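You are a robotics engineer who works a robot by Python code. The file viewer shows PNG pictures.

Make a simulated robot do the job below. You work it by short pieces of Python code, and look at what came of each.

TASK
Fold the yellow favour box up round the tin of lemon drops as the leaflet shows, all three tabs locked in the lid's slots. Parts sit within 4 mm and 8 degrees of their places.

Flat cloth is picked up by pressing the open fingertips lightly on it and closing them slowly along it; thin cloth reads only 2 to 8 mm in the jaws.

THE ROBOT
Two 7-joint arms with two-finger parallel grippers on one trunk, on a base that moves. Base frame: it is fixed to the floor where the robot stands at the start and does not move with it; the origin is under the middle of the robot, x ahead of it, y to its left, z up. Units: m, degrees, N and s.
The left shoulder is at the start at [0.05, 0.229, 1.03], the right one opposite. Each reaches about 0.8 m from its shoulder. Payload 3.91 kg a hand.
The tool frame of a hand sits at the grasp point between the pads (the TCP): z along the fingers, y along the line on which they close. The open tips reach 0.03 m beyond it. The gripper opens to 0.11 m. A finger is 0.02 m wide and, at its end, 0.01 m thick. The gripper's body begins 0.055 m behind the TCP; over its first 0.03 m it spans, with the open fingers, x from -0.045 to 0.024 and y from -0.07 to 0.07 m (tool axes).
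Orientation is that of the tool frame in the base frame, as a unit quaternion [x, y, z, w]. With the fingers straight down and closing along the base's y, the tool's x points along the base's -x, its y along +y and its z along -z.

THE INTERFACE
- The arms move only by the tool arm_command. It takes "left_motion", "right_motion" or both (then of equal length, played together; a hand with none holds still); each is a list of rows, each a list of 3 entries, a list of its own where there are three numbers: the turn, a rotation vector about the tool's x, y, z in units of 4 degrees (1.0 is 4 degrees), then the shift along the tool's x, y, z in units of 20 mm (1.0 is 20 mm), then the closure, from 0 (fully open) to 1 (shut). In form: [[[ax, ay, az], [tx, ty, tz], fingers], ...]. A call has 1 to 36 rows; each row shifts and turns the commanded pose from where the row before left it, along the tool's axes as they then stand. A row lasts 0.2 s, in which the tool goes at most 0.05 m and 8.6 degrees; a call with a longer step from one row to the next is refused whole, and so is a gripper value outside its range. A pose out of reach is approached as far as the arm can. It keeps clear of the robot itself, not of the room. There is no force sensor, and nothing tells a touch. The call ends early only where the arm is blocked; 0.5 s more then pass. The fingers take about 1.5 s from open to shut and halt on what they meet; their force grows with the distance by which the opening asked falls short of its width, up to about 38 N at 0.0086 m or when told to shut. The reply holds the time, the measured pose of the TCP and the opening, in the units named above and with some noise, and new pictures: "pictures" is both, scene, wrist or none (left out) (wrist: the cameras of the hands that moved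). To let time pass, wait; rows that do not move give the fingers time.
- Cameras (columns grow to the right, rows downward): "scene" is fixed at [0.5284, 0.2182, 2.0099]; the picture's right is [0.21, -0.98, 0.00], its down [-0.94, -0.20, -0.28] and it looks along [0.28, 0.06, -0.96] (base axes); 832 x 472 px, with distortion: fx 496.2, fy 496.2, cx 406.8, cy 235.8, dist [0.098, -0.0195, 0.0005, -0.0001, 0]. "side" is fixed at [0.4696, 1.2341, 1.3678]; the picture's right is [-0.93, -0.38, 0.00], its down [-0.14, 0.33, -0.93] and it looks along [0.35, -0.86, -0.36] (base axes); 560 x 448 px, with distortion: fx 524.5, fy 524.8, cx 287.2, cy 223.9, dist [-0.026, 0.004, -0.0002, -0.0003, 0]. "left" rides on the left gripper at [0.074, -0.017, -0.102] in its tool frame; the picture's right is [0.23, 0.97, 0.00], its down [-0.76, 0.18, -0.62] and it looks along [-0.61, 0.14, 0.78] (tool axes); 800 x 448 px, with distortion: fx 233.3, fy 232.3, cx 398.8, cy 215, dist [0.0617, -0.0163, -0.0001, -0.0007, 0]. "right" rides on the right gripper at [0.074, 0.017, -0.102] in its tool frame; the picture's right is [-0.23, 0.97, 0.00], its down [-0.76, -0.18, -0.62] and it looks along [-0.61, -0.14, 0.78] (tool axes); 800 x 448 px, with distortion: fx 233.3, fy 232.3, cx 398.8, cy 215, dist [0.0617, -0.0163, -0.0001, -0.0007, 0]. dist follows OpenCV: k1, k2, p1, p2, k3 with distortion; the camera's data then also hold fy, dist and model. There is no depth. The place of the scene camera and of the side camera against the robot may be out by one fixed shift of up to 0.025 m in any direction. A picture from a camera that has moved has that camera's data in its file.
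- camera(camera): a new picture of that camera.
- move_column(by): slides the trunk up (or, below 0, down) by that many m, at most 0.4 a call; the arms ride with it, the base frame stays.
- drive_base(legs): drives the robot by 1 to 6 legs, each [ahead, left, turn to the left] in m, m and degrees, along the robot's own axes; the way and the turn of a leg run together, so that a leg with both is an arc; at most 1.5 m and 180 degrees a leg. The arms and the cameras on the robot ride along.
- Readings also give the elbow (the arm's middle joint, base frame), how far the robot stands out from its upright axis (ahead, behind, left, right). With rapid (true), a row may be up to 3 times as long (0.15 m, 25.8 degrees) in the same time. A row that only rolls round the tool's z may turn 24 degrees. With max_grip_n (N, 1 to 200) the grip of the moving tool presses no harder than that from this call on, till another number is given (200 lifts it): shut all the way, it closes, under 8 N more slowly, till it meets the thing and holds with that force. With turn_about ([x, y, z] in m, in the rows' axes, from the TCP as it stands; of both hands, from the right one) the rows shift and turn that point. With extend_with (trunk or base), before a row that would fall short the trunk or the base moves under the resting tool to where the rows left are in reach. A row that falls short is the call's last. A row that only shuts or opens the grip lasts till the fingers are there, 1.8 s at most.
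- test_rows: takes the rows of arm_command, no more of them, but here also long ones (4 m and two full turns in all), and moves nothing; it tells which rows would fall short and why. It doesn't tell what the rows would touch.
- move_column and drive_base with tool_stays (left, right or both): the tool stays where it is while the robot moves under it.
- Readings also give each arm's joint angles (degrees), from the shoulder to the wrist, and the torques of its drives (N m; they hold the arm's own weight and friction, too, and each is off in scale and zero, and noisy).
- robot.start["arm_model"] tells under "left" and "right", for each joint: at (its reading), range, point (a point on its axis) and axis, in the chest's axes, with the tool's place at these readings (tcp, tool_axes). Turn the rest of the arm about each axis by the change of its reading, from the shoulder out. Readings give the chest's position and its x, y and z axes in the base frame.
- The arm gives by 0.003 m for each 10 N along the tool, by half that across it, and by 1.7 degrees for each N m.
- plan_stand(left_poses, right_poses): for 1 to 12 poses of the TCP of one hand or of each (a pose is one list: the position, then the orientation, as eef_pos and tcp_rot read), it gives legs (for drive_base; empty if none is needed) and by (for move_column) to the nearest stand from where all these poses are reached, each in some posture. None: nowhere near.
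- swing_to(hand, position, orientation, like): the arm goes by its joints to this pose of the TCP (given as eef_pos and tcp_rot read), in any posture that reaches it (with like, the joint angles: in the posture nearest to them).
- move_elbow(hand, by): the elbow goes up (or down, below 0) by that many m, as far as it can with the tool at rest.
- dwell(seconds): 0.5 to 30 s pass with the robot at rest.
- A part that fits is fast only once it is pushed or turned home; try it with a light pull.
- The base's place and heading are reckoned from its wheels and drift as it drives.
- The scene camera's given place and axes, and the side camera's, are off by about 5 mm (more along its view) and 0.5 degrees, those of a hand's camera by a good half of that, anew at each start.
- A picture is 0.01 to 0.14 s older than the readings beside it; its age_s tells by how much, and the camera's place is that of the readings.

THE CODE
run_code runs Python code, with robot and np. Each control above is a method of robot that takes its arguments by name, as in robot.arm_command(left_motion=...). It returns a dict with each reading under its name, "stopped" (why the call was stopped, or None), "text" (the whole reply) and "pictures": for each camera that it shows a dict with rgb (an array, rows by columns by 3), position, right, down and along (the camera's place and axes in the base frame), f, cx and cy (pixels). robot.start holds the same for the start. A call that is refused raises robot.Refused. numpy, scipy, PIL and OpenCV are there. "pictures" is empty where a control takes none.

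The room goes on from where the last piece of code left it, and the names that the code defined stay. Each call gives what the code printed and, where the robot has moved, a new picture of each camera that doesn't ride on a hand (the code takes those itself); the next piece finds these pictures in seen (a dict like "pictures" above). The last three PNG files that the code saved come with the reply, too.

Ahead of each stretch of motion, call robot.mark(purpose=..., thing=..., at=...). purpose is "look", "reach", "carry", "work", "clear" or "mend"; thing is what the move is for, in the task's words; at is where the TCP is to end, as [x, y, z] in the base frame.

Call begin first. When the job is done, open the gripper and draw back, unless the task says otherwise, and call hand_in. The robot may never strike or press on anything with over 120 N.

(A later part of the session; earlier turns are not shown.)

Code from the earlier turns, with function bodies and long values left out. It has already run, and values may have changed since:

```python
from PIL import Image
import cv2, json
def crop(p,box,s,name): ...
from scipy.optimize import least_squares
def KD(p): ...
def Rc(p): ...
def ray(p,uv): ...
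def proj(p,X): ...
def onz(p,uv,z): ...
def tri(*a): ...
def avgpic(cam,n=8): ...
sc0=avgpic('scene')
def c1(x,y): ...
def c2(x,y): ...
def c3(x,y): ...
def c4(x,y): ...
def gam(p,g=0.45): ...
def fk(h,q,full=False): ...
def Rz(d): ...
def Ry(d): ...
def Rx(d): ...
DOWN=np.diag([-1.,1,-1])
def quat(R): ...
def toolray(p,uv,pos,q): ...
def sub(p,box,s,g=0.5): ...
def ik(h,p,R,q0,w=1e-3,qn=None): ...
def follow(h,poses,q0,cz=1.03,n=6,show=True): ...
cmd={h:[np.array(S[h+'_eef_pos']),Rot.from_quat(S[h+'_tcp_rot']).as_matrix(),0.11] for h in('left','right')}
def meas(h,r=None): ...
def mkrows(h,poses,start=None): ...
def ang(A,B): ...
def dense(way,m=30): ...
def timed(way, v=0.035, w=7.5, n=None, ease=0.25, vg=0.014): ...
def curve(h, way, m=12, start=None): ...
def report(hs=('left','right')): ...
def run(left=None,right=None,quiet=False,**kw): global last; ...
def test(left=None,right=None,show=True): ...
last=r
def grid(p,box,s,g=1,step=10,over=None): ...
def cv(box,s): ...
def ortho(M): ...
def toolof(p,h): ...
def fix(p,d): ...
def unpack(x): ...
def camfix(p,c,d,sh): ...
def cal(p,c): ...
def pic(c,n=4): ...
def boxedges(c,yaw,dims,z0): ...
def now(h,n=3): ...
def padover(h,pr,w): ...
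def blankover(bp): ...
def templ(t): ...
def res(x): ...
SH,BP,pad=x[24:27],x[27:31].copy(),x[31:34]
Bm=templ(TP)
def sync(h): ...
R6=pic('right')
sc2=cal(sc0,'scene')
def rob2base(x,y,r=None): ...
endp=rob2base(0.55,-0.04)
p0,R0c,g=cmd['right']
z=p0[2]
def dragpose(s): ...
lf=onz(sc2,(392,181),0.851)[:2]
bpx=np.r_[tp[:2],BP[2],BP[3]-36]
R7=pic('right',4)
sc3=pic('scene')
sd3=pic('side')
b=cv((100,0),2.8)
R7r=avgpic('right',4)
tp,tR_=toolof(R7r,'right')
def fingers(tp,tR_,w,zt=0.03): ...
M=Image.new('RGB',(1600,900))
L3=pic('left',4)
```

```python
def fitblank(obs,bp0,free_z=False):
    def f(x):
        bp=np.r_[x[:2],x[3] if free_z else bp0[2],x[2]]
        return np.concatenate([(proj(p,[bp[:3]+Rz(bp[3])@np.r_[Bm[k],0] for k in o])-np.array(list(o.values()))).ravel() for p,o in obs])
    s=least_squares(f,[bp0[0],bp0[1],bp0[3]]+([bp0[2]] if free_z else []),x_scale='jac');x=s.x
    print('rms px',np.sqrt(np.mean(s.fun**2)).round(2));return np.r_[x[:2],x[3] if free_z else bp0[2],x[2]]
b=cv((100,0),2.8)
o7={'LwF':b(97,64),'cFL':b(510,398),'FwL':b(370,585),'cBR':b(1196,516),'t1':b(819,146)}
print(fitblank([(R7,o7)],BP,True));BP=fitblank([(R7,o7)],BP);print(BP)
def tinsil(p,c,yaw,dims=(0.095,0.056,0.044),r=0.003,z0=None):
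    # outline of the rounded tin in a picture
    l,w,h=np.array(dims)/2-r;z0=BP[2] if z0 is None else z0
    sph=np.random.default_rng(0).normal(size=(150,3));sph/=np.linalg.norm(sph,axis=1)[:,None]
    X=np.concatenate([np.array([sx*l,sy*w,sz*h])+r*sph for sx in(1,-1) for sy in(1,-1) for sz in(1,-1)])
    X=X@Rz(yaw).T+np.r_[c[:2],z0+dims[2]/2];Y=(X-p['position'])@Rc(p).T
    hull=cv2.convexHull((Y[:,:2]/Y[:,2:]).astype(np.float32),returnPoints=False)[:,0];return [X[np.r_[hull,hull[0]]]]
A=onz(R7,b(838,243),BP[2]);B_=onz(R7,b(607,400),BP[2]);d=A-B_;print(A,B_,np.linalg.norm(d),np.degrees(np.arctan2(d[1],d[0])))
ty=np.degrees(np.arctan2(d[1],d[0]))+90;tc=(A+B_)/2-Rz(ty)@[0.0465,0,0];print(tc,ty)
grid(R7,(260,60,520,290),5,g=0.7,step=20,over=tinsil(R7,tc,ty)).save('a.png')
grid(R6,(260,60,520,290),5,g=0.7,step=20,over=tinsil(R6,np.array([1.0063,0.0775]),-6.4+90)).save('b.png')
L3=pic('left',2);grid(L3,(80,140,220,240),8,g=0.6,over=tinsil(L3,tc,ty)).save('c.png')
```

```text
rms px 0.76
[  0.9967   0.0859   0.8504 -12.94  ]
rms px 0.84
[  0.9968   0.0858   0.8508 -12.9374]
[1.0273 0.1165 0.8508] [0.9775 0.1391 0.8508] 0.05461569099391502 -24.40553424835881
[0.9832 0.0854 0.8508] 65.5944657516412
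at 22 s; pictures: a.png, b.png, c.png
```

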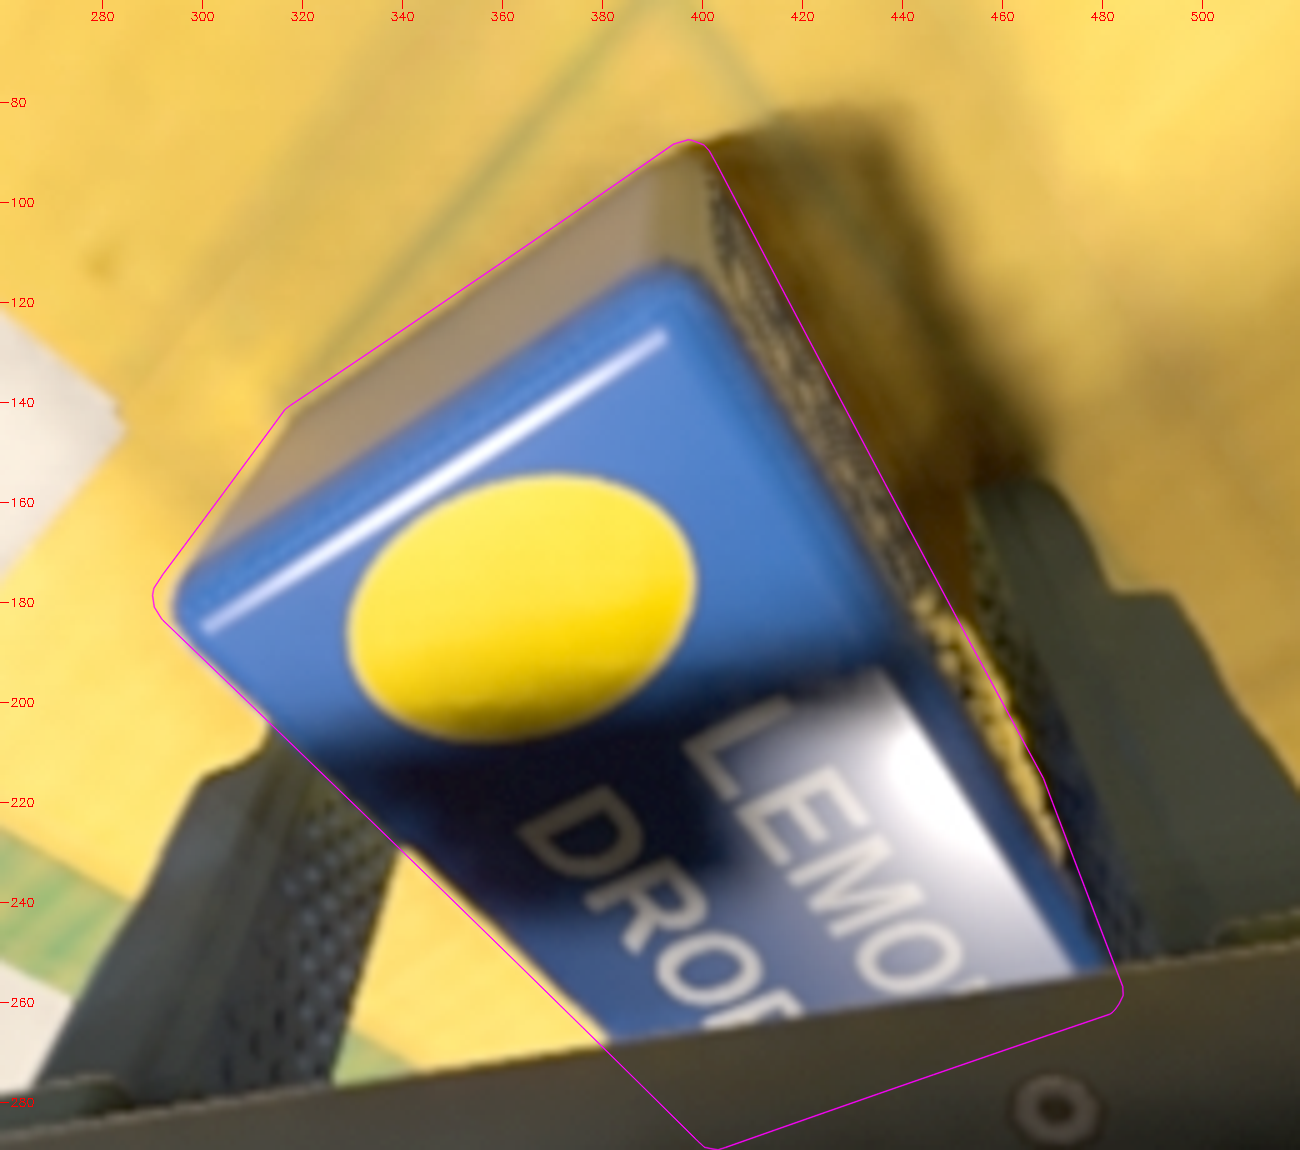

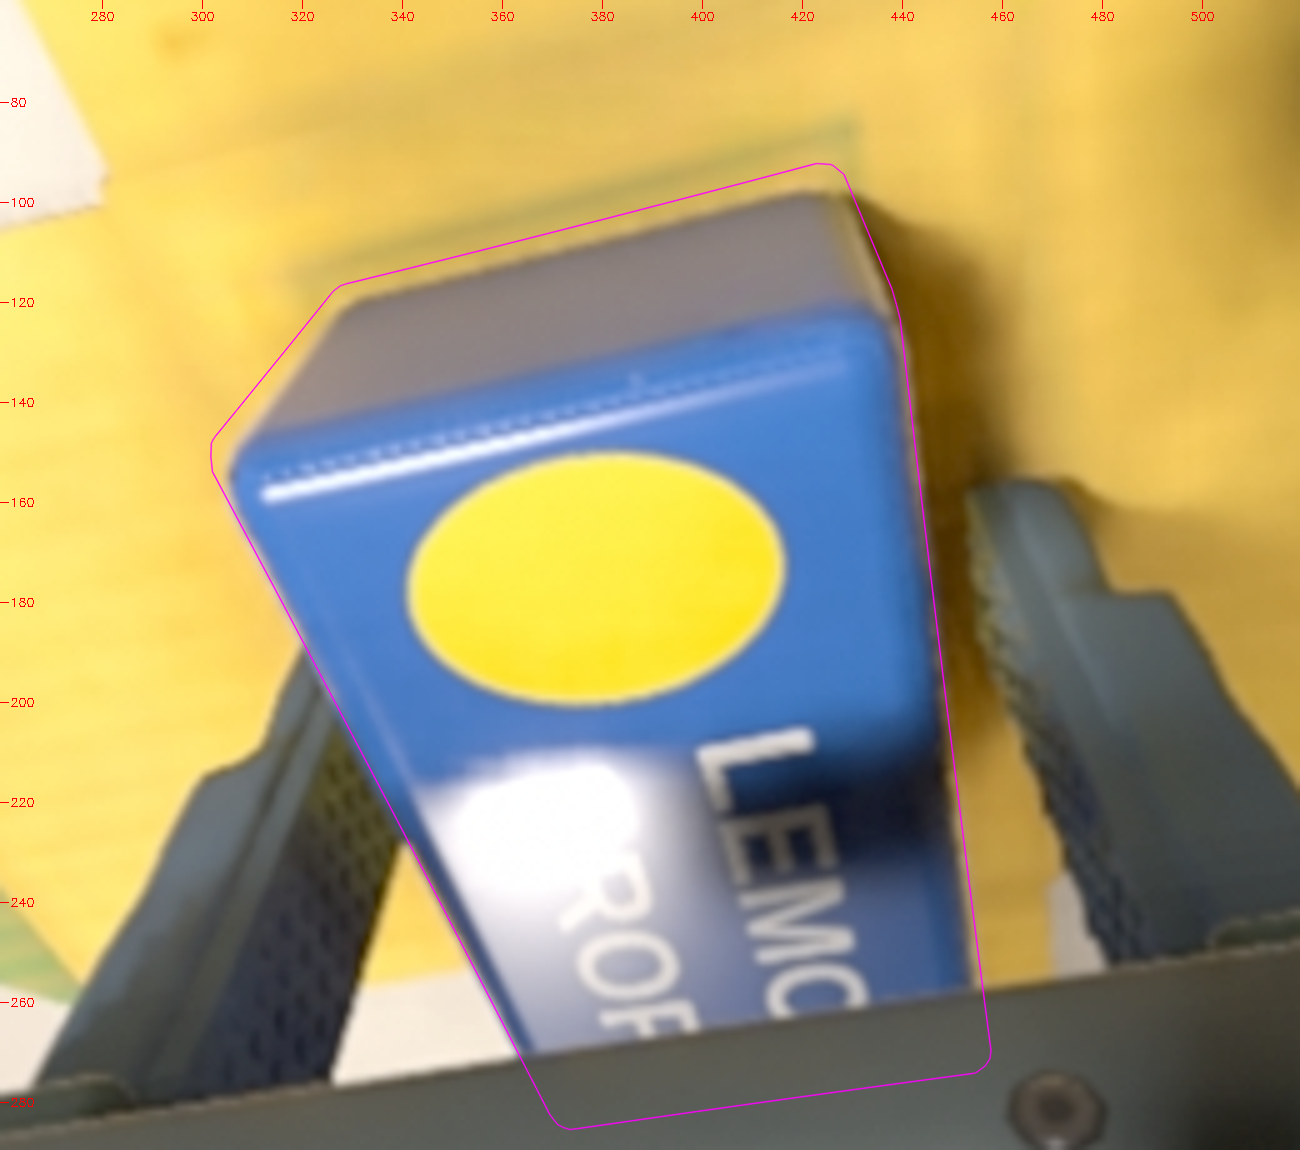

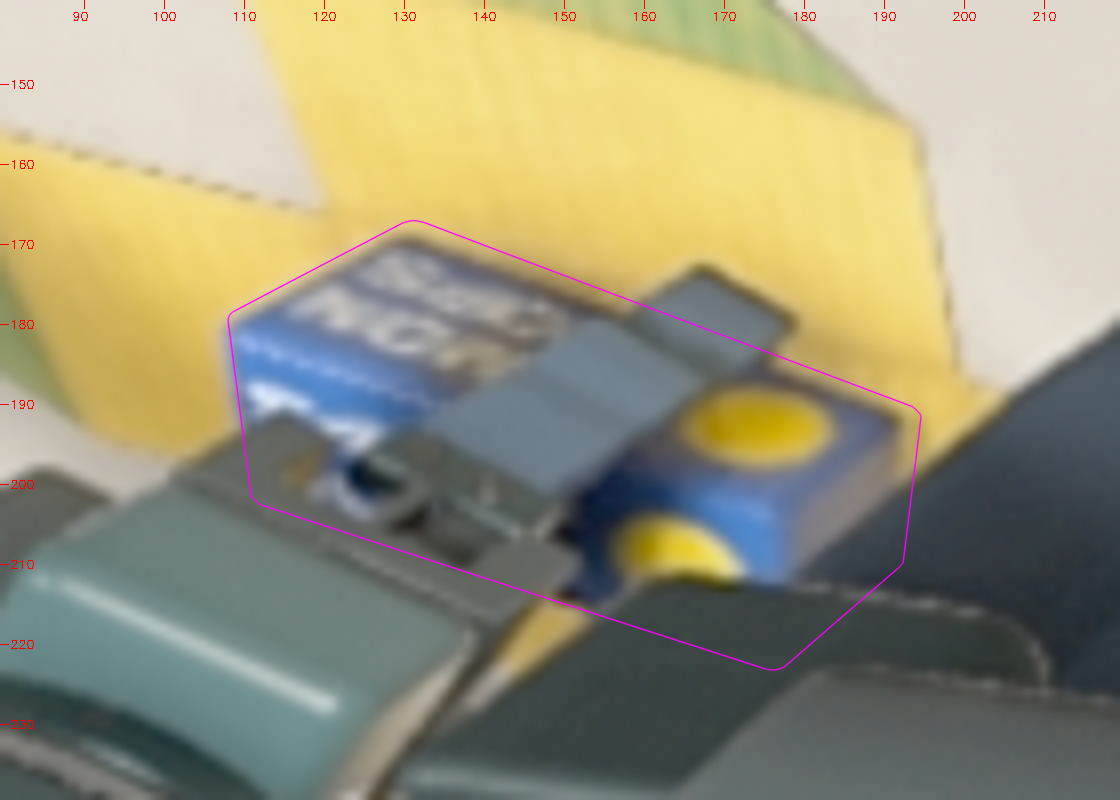

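```python
robot.mark(purpose="mend",thing="tin of lemon drops: set it back on its field",at=[BP[0],BP[1],0.885])
tc=np.array([0.9837,0.0862]);Rt=Rz(65.6-180)@DOWN;Rp=Rz(BP[3]-90)@DOWN
P=timed(curve('right',[(cmd['right'][0]+[0,0,0.005],cmd['right'][1],0.072),([*tc,0.8855],Rt,0.066)]),v=0.005,w=6)
P+=[(P[-1][0],Rt,0.045)]
run(right=P,max_grip_n=15)
P=timed(curve('right',[([*tc,0.891],Rt,0.045),([BP[0],BP[1],0.891],Rp,0.045)]),v=0.006,w=5)
run(right=P);R8r=avgpic('right',3);R8=cal(R8r,'right');tp,tR_=toolof(R8r,'right');print(tp-cmd['right'][0])
grid(R8,(240,30,560,290),5,g=0.8,step=20,over=blankover(BP)[1:]+tinsil(R8,tp,BP[3]+90,(0.0935,0.0545,0.044),z0=tp[2]-0.8855+BP[2])).save('a.png')
```

```text
t 24.1 rows 7 chest [0.3851, 0.2965, 1.0298]
right p [0.9839 0.0869 0.8864] dev mm [0.2 0.7 0.9] deg [ 0.   0.2 -0.1] grip 0.056 
   q [106.3, 11.9, -120.5, 46.9, -59.8, 82.5, -42.8] tq [17.05, 0.26, 3.53, -1.78, 0.06, -0.07, 0.06] elb [0.7025, -0.0144, 1.1066]
t 25.7 rows 6 chest [0.3853, 0.2967, 1.029]
right p [0.9969 0.0863 0.8914] dev mm [0.1 0.5 0.4] deg [ 0.2  0.1 -0.1] grip 0.056 
   q [104.3, 8.9, -118.6, 39.0, -60.6, 85.3, -57.4] tq [18.29, 0.15, 3.29, -1.85, 0.03, -0.16, 0.06] elb [0.7096, -0.0003, 1.0971]
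[-0.      0.0006 -0.0017]
at 26 s; pictures: scene, side, a.png
```

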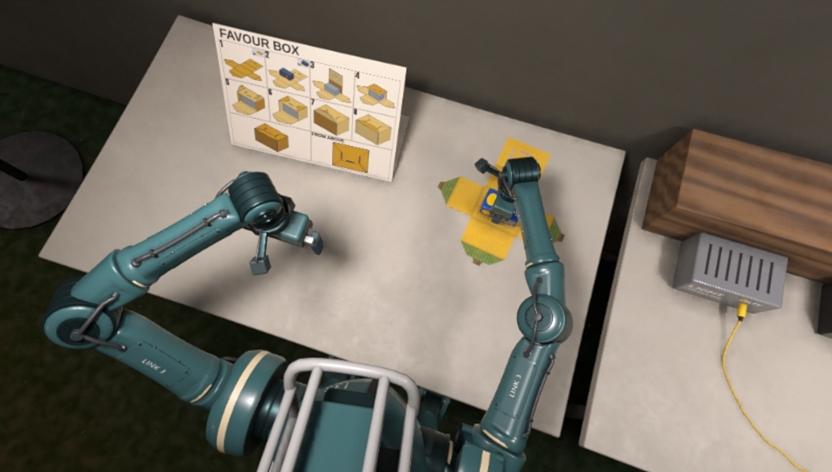

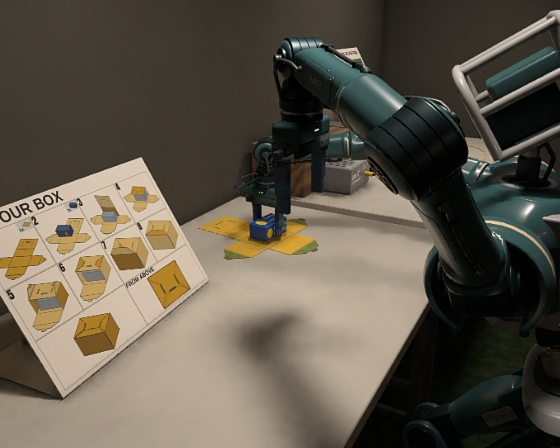

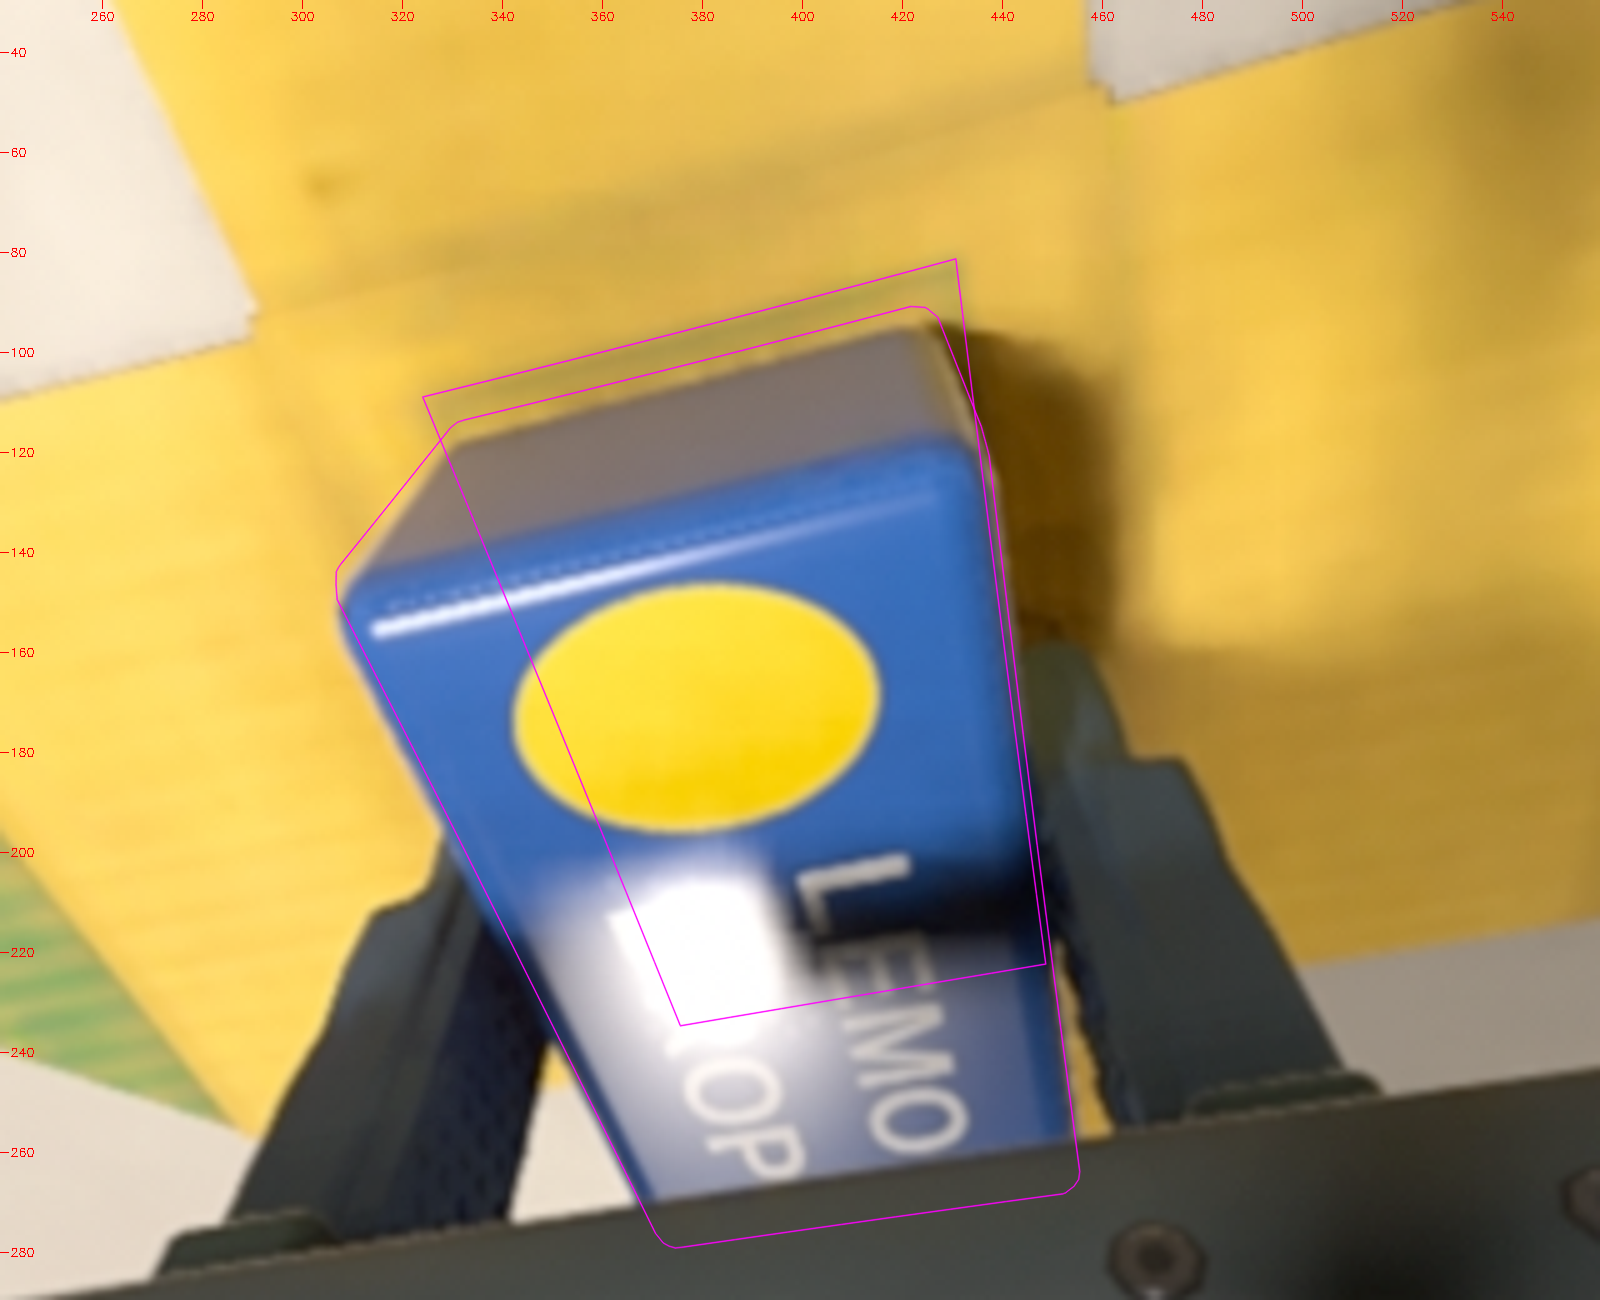

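```python
def bl(x,y,z=0,bp=None):
    bp=BP if bp is None else bp;return bp[:3]+Rz(bp[3])@[x,y,z]
q=bl(0,0.001);q[2]=0.8858
run(right=timed(curve('right',[(q,Rp,0.045)]),v=0.004)+[(q,Rp,0.075)]);print(now('right',1)[0]-cmd['right'][0])
w=bl(0,-0.086);w[2]=0.8865;w2=w.copy();w2[2]=0.8785
robot.mark(purpose="reach",thing="favour box blank: right wall, by its edges",at=w2.tolist())
P=timed(curve('right',[(q+[0,0,0.004]+(w-q)*0.3,Rp,0.098),(w,Rp,0.099)]),v=0.03)
run(right=P);print(now('right',1)[0]-cmd['right'][0])
R9r=avgpic('right',3);R9=cal(R9r,'right')
grid(R9,(240,0,560,290),5,g=0.8,step=20,over=blankover(BP)[1:]+[blankover(BP)[0][3:11]]+tinsil(R9,BP,BP[3]+90,(0.0935,0.0545,0.044))).save('a.png')
```

```text
t 26.9 rows 4 chest [0.3852, 0.2966, 1.029]
right p [0.9966 0.088  0.8875] dev mm [-0.4  1.3  1.7] deg [ 0.2 -0.  -0.1] grip 0.0752 
   q [104.0, 9.0, -118.6, 39.7, -60.8, 84.7, -56.9] tq [17.01, -0.29, 3.34, -1.85, 0.12, -0.02, 0.01] elb [0.7089, 0.0033, 1.0948]
[-0.0008  0.0011  0.0005]
t 28.6 rows 6 chest [0.3854, 0.2956, 1.0313]
right p [0.9775 0.0016 0.8874] dev mm [-0.1 -0.4  0.9] deg [ 0.2 -0.3 -0.3] grip 0.0985 
   q [106.9, 21.5, -121.3, 49.3, -61.6, 82.2, -61.2] tq [16.38, -1.2, 3.91, -1.84, 0.07, -0.02, 0.05] elb [0.6865, -0.0631, 1.1066]
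[ 0.0004 -0.0014 -0.0006]
at 29 s; pictures: scene, side, a.png
```

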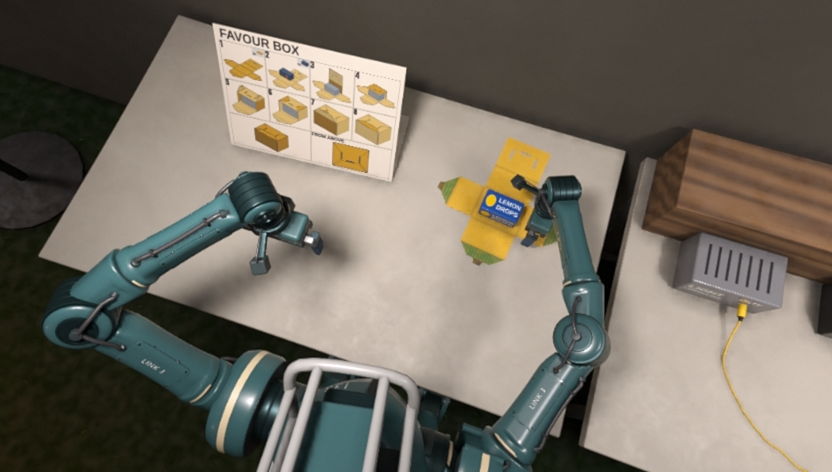

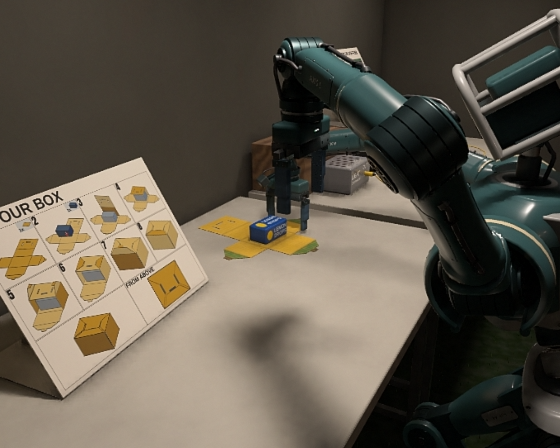

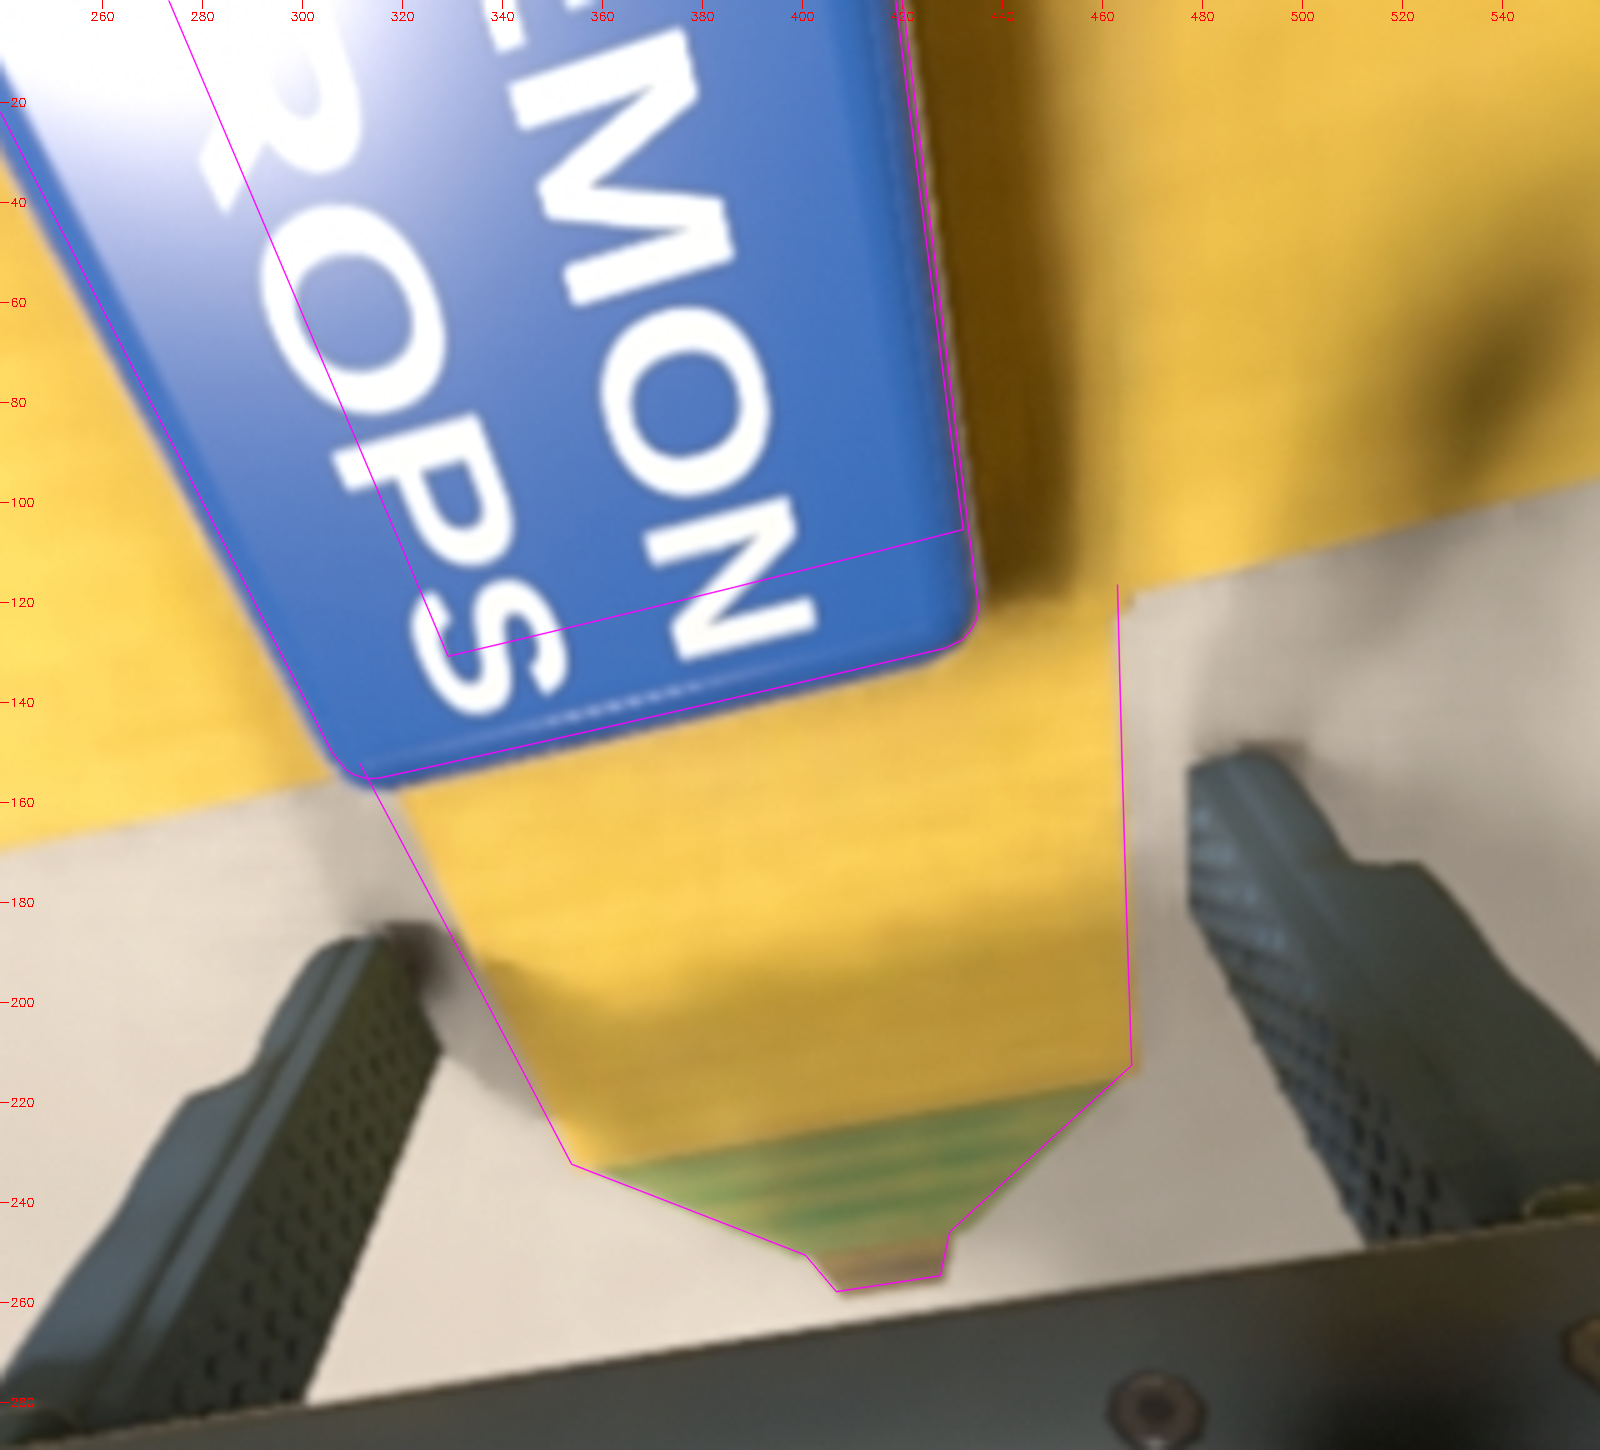

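```python
run(right=[(w2+[0,0,0.004],Rp,0.098),(w2+[0,0,0.001],Rp,0.097),(w2,Rp,0.095)]);print(now('right',1)[0],now('right',1)[0]-cmd['right'][0])
run(right=[(w2,Rp,0.091),(w2,Rp,0.087),(w2,Rp,0.083),(w2,Rp,0.080)],max_grip_n=10);print(now('right',1)[0],now('right',1)[0]-cmd['right'][0])
R10r=avgpic('right',3);R10=cal(R10r,'right')
grid(R10,(270,100,530,290),6,g=0.8,step=20).save('a.png')
```

```text
t 30.5 rows 3 chest [0.3851, 0.2958, 1.0313]
right p [0.978  0.0017 0.8799] dev mm [ 0.4 -0.3  1.4] deg [ 0.2 -0.  -0.3] grip 0.0961 
   q [106.1, 21.2, -121.3, 48.9, -61.8, 81.8, -61.3] tq [13.9, -1.04, 2.93, -1.0, 0.23, 0.06, -0.02] elb [0.6881, -0.0616, 1.1003]
[0.9794 0.0023 0.8785] [ 0.0018  0.0003 -0.    ]
t 32.1 rows 4 chest [0.3851, 0.2957, 1.0313]
right p [0.9777 0.0021 0.8799] dev mm [0.1 0.1 1.4] deg [ 0.   0.  -0.3] grip 0.0862 
   q [106.2, 21.2, -121.4, 49.0, -61.8, 81.8, -61.2] tq [14.27, -0.53, 3.06, -0.73, 0.17, -0.16, 0.04] elb [0.6881, -0.0616, 1.1003]
[0.9788 0.0025 0.879 ] [0.0012 0.0005 0.0005]
at 32 s; pictures: scene, side, a.png
```

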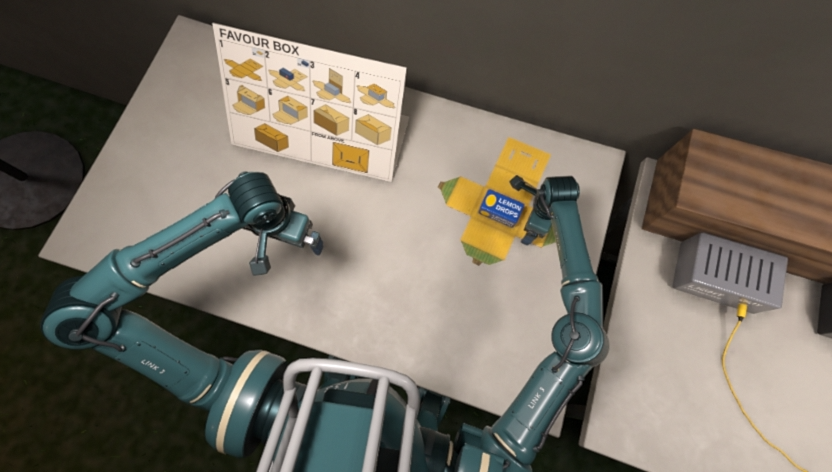

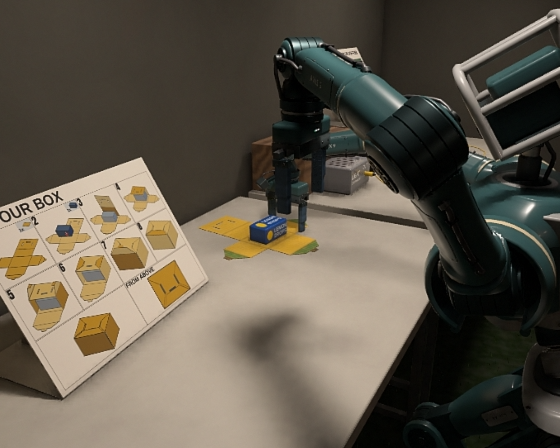

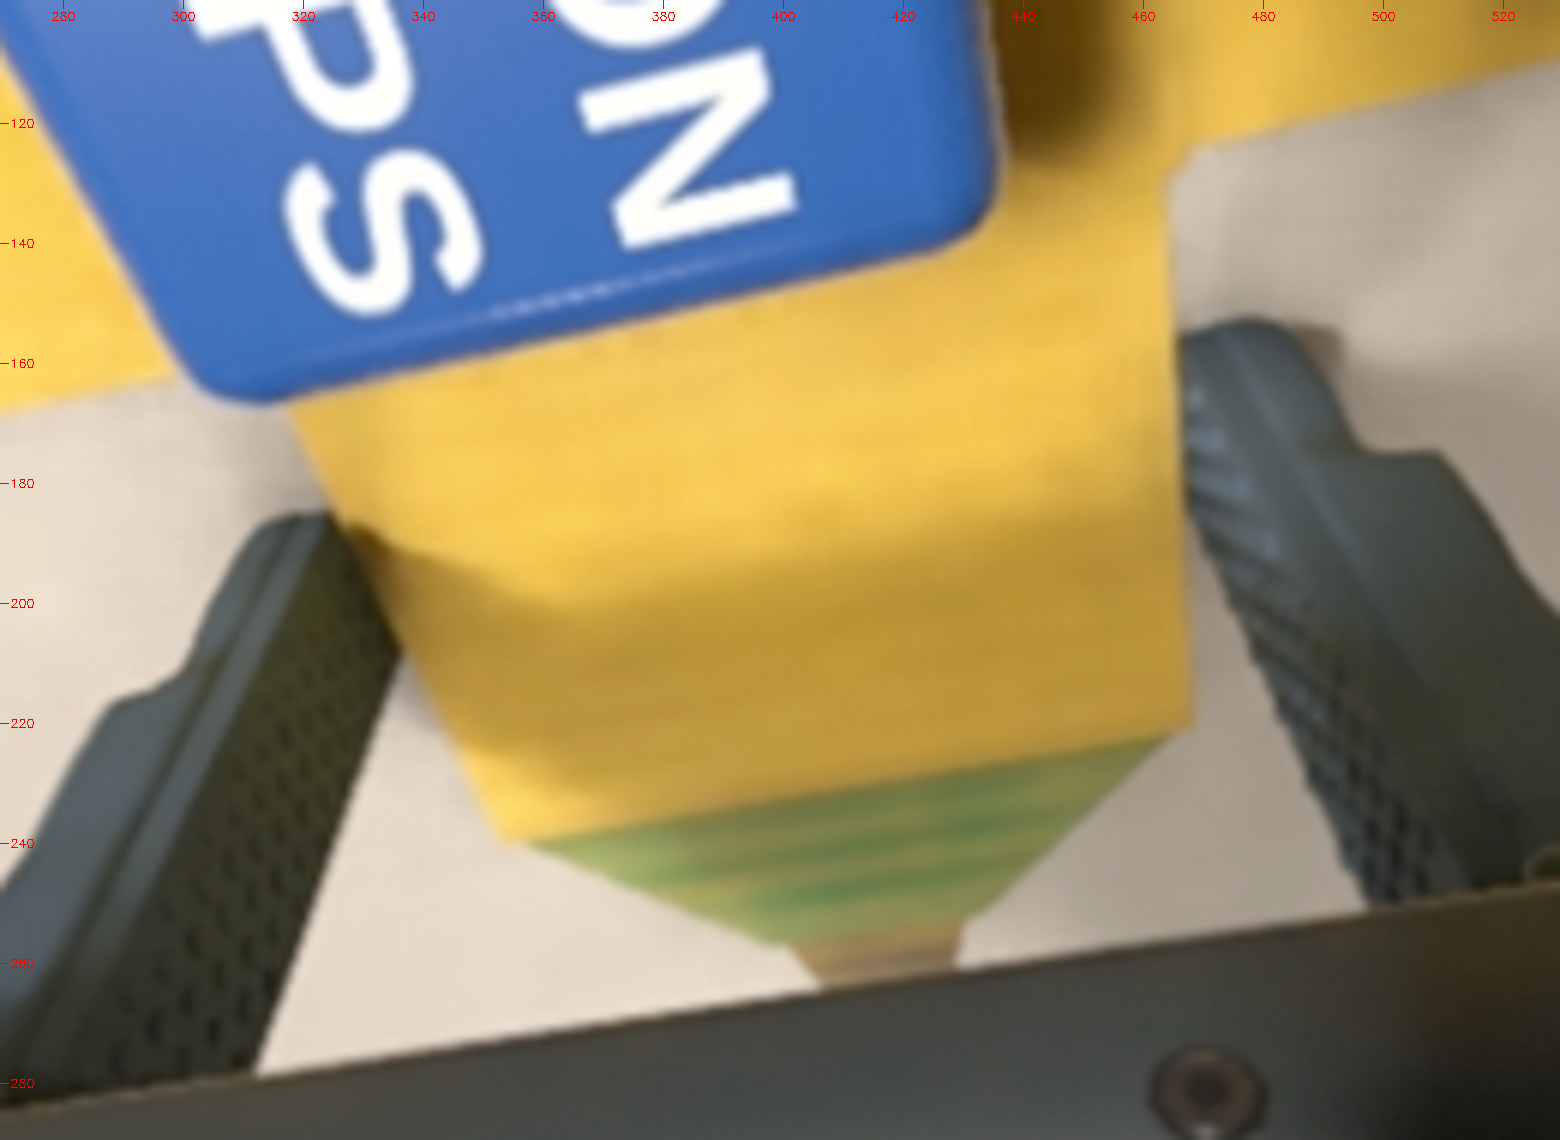

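```python
FLc=onz(sc2,(39,256),0.851);FRc=onz(sc2,(559,436),0.851);TH=np.degrees(np.arctan2(*(FLc-FRc)[1::-1]))-90;print('table heading',TH)
def tab(p): return (Rz(-TH)@(np.r_[p[:2],0]-np.r_[FRc[:2],0]))[:2]
p0,R0c,g=cmd['right'];c0=BP[:2].copy();y0=BP[3];dyaw=(TH-180)-y0
off=Rz(-y0)@(p0-np.r_[c0,0])
def mk(endp):
    def pose(s):
        c=c0+(endp-c0)*s**1.2-np.sin(np.pi*s)*0.02*np.array([1,0]);return c,(np.r_[c,0.001*min(1,s*20)]+Rz(y0+dyaw*s)@off,Rz(dyaw*s)@R0c,g)
    return pose
for e in [(0.52,-0.04),(0.52,-0.08),(0.5,-0.04),(0.54,-0.06)]:
    pose=mk(rob2base(*e))
    d=min(np.linalg.norm(pose(s)[0]+(Rz(y0+dyaw*s)@np.r_[v,0])[:2]-lf) for s in np.linspace(0,1,50) for v in Bm.values())
    print(e,tab(rob2base(*e)),d,min(tab(pose(s)[0]+(Rz(y0+dyaw*s)@np.r_[v,0])[:2])[1] for s in np.linspace(0,1,50) for v in Bm.values()));test(right=[pose(s)[1] for s in np.linspace(0,1,35)[1:]])
```

```text
table heading -6.32080361840309
(0.52, -0.04) [0.3454 0.3628] 0.07367452083432706 0.07849579049424503
every row is in reach
(0.52, -0.08) [0.3457 0.3228] 0.1030056875169721 0.06735836368111986
every row is in reach
(0.5, -0.04) [0.3254 0.3626] 0.08430554487901405 0.0784543164253828
every row is in reach
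(0.54, -0.06) [0.3655 0.3429] 0.07578423956589432 0.07301778060665626
every row is in reach
at 32 s; pictures: scene, side
```

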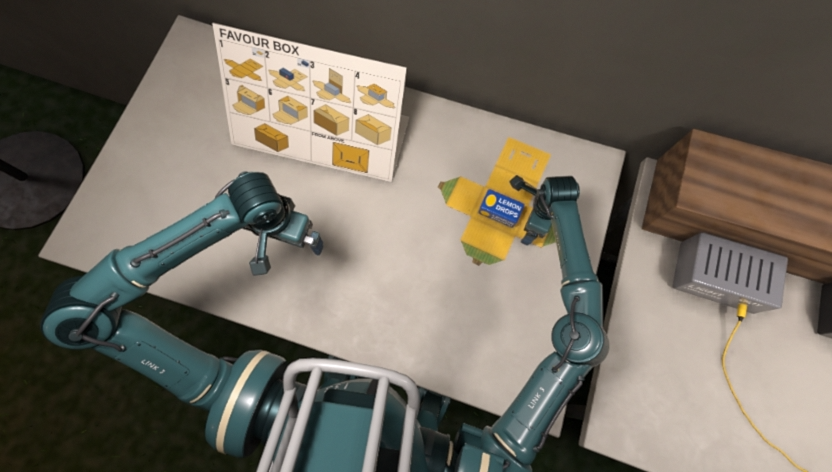

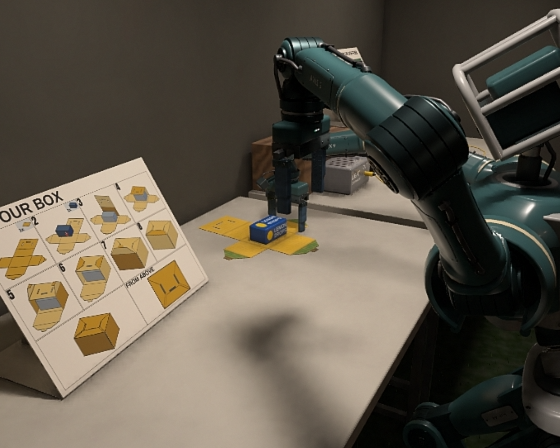

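```python
endp=rob2base(0.53,-0.05);pose=mk(endp)
P=timed([pose(s)[1] for s in np.linspace(0,1,61)],w=6.5,v=0.02);print(len(P));test(right=P)
robot.mark(purpose="work",thing="favour box blank: turn its lid to the table's edge",at=P[-1][0].tolist())
run(right=P[:8])
if last['right_grip_width']>0.084:
    run(right=P[8:])
print(now('right',1)[0]-cmd['right'][0])
R11=pic('right',3);BP=np.r_[endp,BP[2],y0+dyaw]
grid(R11,(0,0,800,300),2.2,step=20,over=[blankover(BP)[0][3:11]]+tinsil(R11,BP,BP[3]+90,(0.0935,0.0545,0.044))).save('a.png')
```

```text
29
every row is in reach
t 34.1 rows 8 chest [0.3854, 0.2964, 1.0277]
right p [0.8942 0.0601 0.8791] dev mm [ 1.8 -0.1 -0.4] deg [-0.  -0.3 -0.4] grip 0.0862 
   q [116.9, 29.0, -125.0, 82.6, -63.2, 73.8, 4.5] tq [13.41, -1.97, 5.25, -0.13, 0.49, -0.21, 0.12] elb [0.651, -0.1006, 1.1424]
t 38.8 rows 21 chest [0.385, 0.2971, 1.0307]
right p [0.9176 0.2765 0.8794] dev mm [ 0.9 -0.8 -0.1] deg [-0.2  0.  -0.3] grip 0.0862 
   q [113.4, -6.0, -125.7, 58.6, -48.6, 73.7, 141.6] tq [14.41, 2.17, 3.0, -2.55, -0.18, -0.46, 0.05] elb [0.6998, 0.084, 1.14]
[ 0.0017  0.0001 -0.0004]
at 39 s; pictures: scene, side, a.png
```

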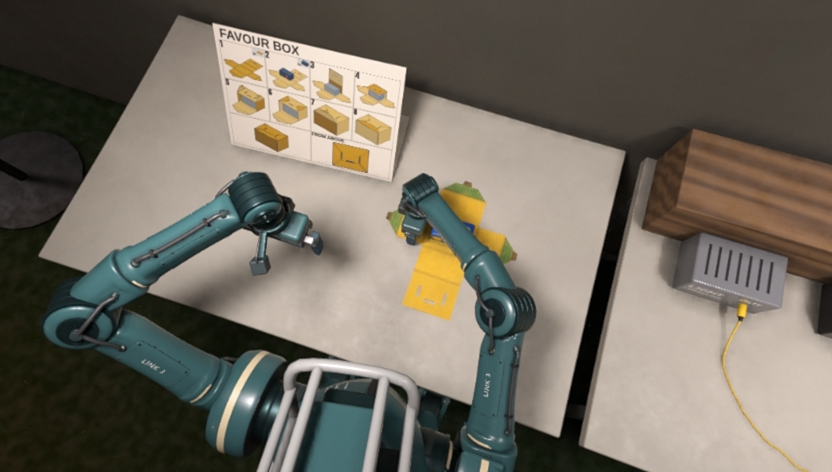

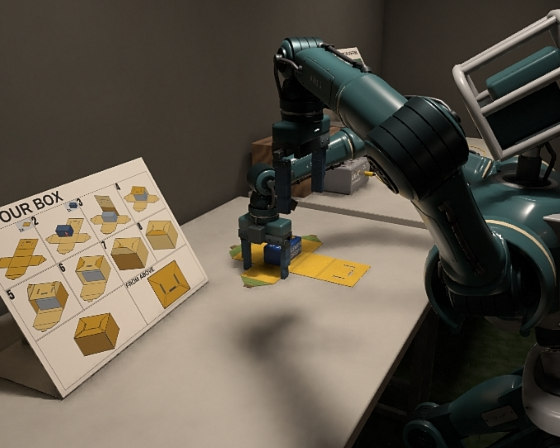

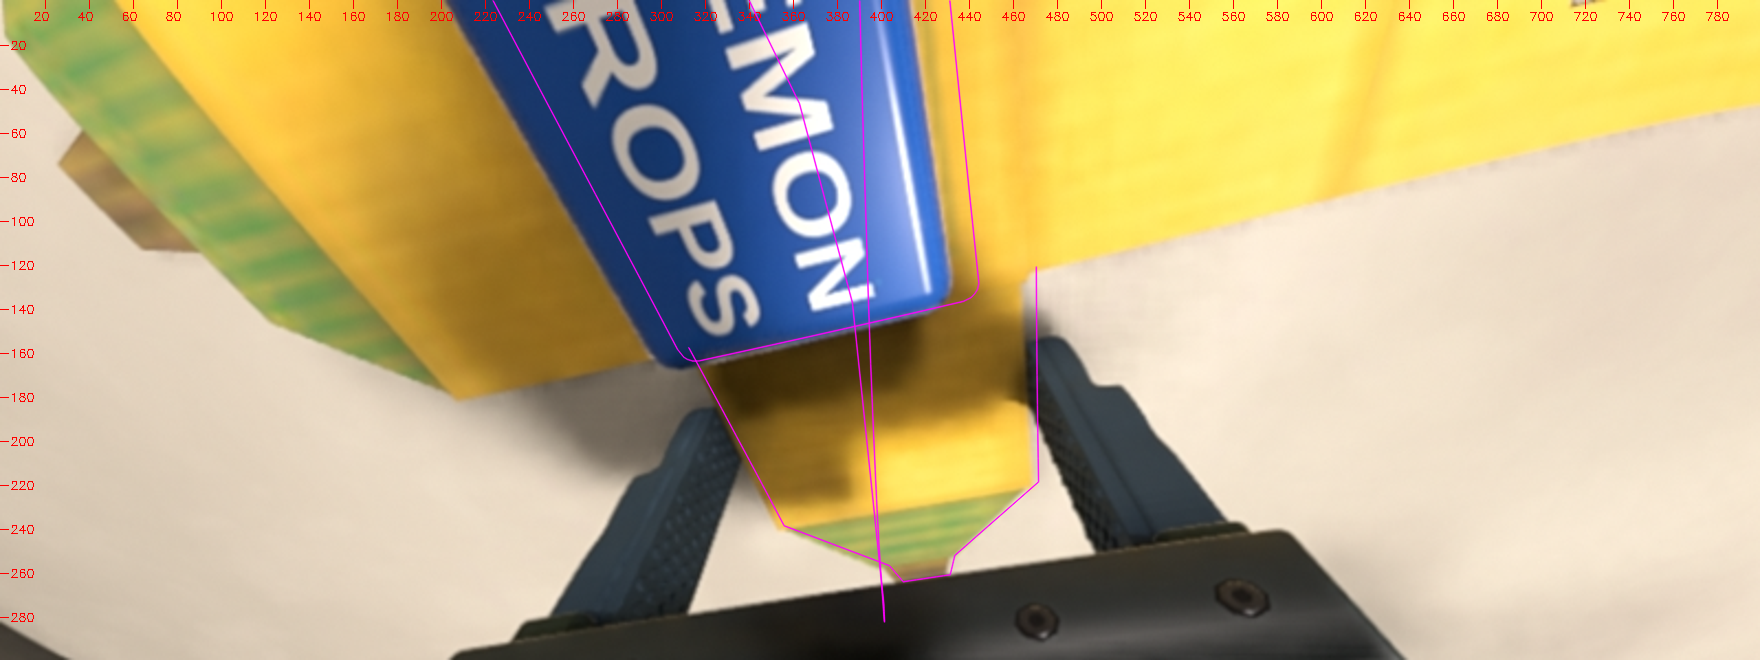

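```python
def basepose(r=None):
    r=r or last;A=np.array(r['chest axes']);return np.array(r['chest position']),np.degrees(np.arctan2(A[0,1],A[0,0]))
print(tab(BP))
before={h:now(h,1) for h in cmd}
robot.mark(purpose="work",thing="favour box blank: draw it to the table's edge",at=(cmd['right'][0]-Rz(TH)@[0.325,0,0]).tolist())
r=robot.drive_base(legs=[[-0.325,0,0]]);last=r;print(r['text'])
after={h:now(h,1) for h in cmd}
dR=after['left'][1]@before['left'][1].T;dy=np.degrees(np.arctan2(dR[1,0],dR[0,0]));print(dy,after['left'][0]-before['left'][0],after['right'][0]-before['right'][0])
for h in cmd:
    cmd[h][0]=after['left'][0]+Rz(dy)@(cmd[h][0]-before['left'][0]);cmd[h][1]=Rz(dy)@cmd[h][1];print(h,after[h][0]-cmd[h][0])
R12r=avgpic('right',3);R12=cal(R12r,'right');sc4=pic('scene');sd4=pic('side')
grid(R12,(0,0,800,300),2.2,step=20).save('a.png')
grid(sd4,(330,220,520,340),8,g=0.8).save('b.png')
grid(sc4,(330,290,510,450),7,g=0.8).save('c.png')
```

```text
[0.3554 0.3529]
t: 40.8
left_eef_pos: [0.4175, 0.5321, 1.1414]
left_tcp_rot: [0.052, 0.999, 0.0, 0.002]
left_grip_width: 0.1098
left_joint angles: [-13.5, 137.9, 47.7, 100.9, 141.5, -100.5, 42.7]
left_joint torques: [5.88, 4.59, 4.04, -4.04, -0.05, 0.03, 0.04]
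left_elbow: [0.2179, 0.7435, 1.259]
right_eef_pos: [0.5839, 0.313, 0.8799]
right_tcp_rot: [-0.665, 0.747, -0.002, 0.0]
right_grip_width: 0.0861
right_joint angles: [113.5, -6.0, -125.8, 59.0, -48.7, 73.4, 141.6]
right_joint torques: [14.55, 3.24, 3.15, -2.46, 0.01, -0.09, 0.01]
right_elbow: [0.3682, 0.1195, 1.1412]
trunk travel left (down, up): [-0.25, 0.253]
robot x, y, heading: [0.0542, 0.336, -5.9]
stands out: [0.588, 0.295, 0.5, 0.295]
chest position: [0.0524, 0.3319, 1.0304]
chest axes: [[0.9946, -0.1039, 0.0019], [0.1039, 0.9946, 0.0], [-0.0019, 0.0002, 1.0]]
-0.12761523050967596 [-0.3329  0.0361  0.0007] [-0.3333  0.0357 -0.0002]
left [-0.0016 -0.0021  0.0004]
right [ 0.0018  0.     -0.0012]
at 41 s; pictures: scene, side, a.png, b.png, c.png
```

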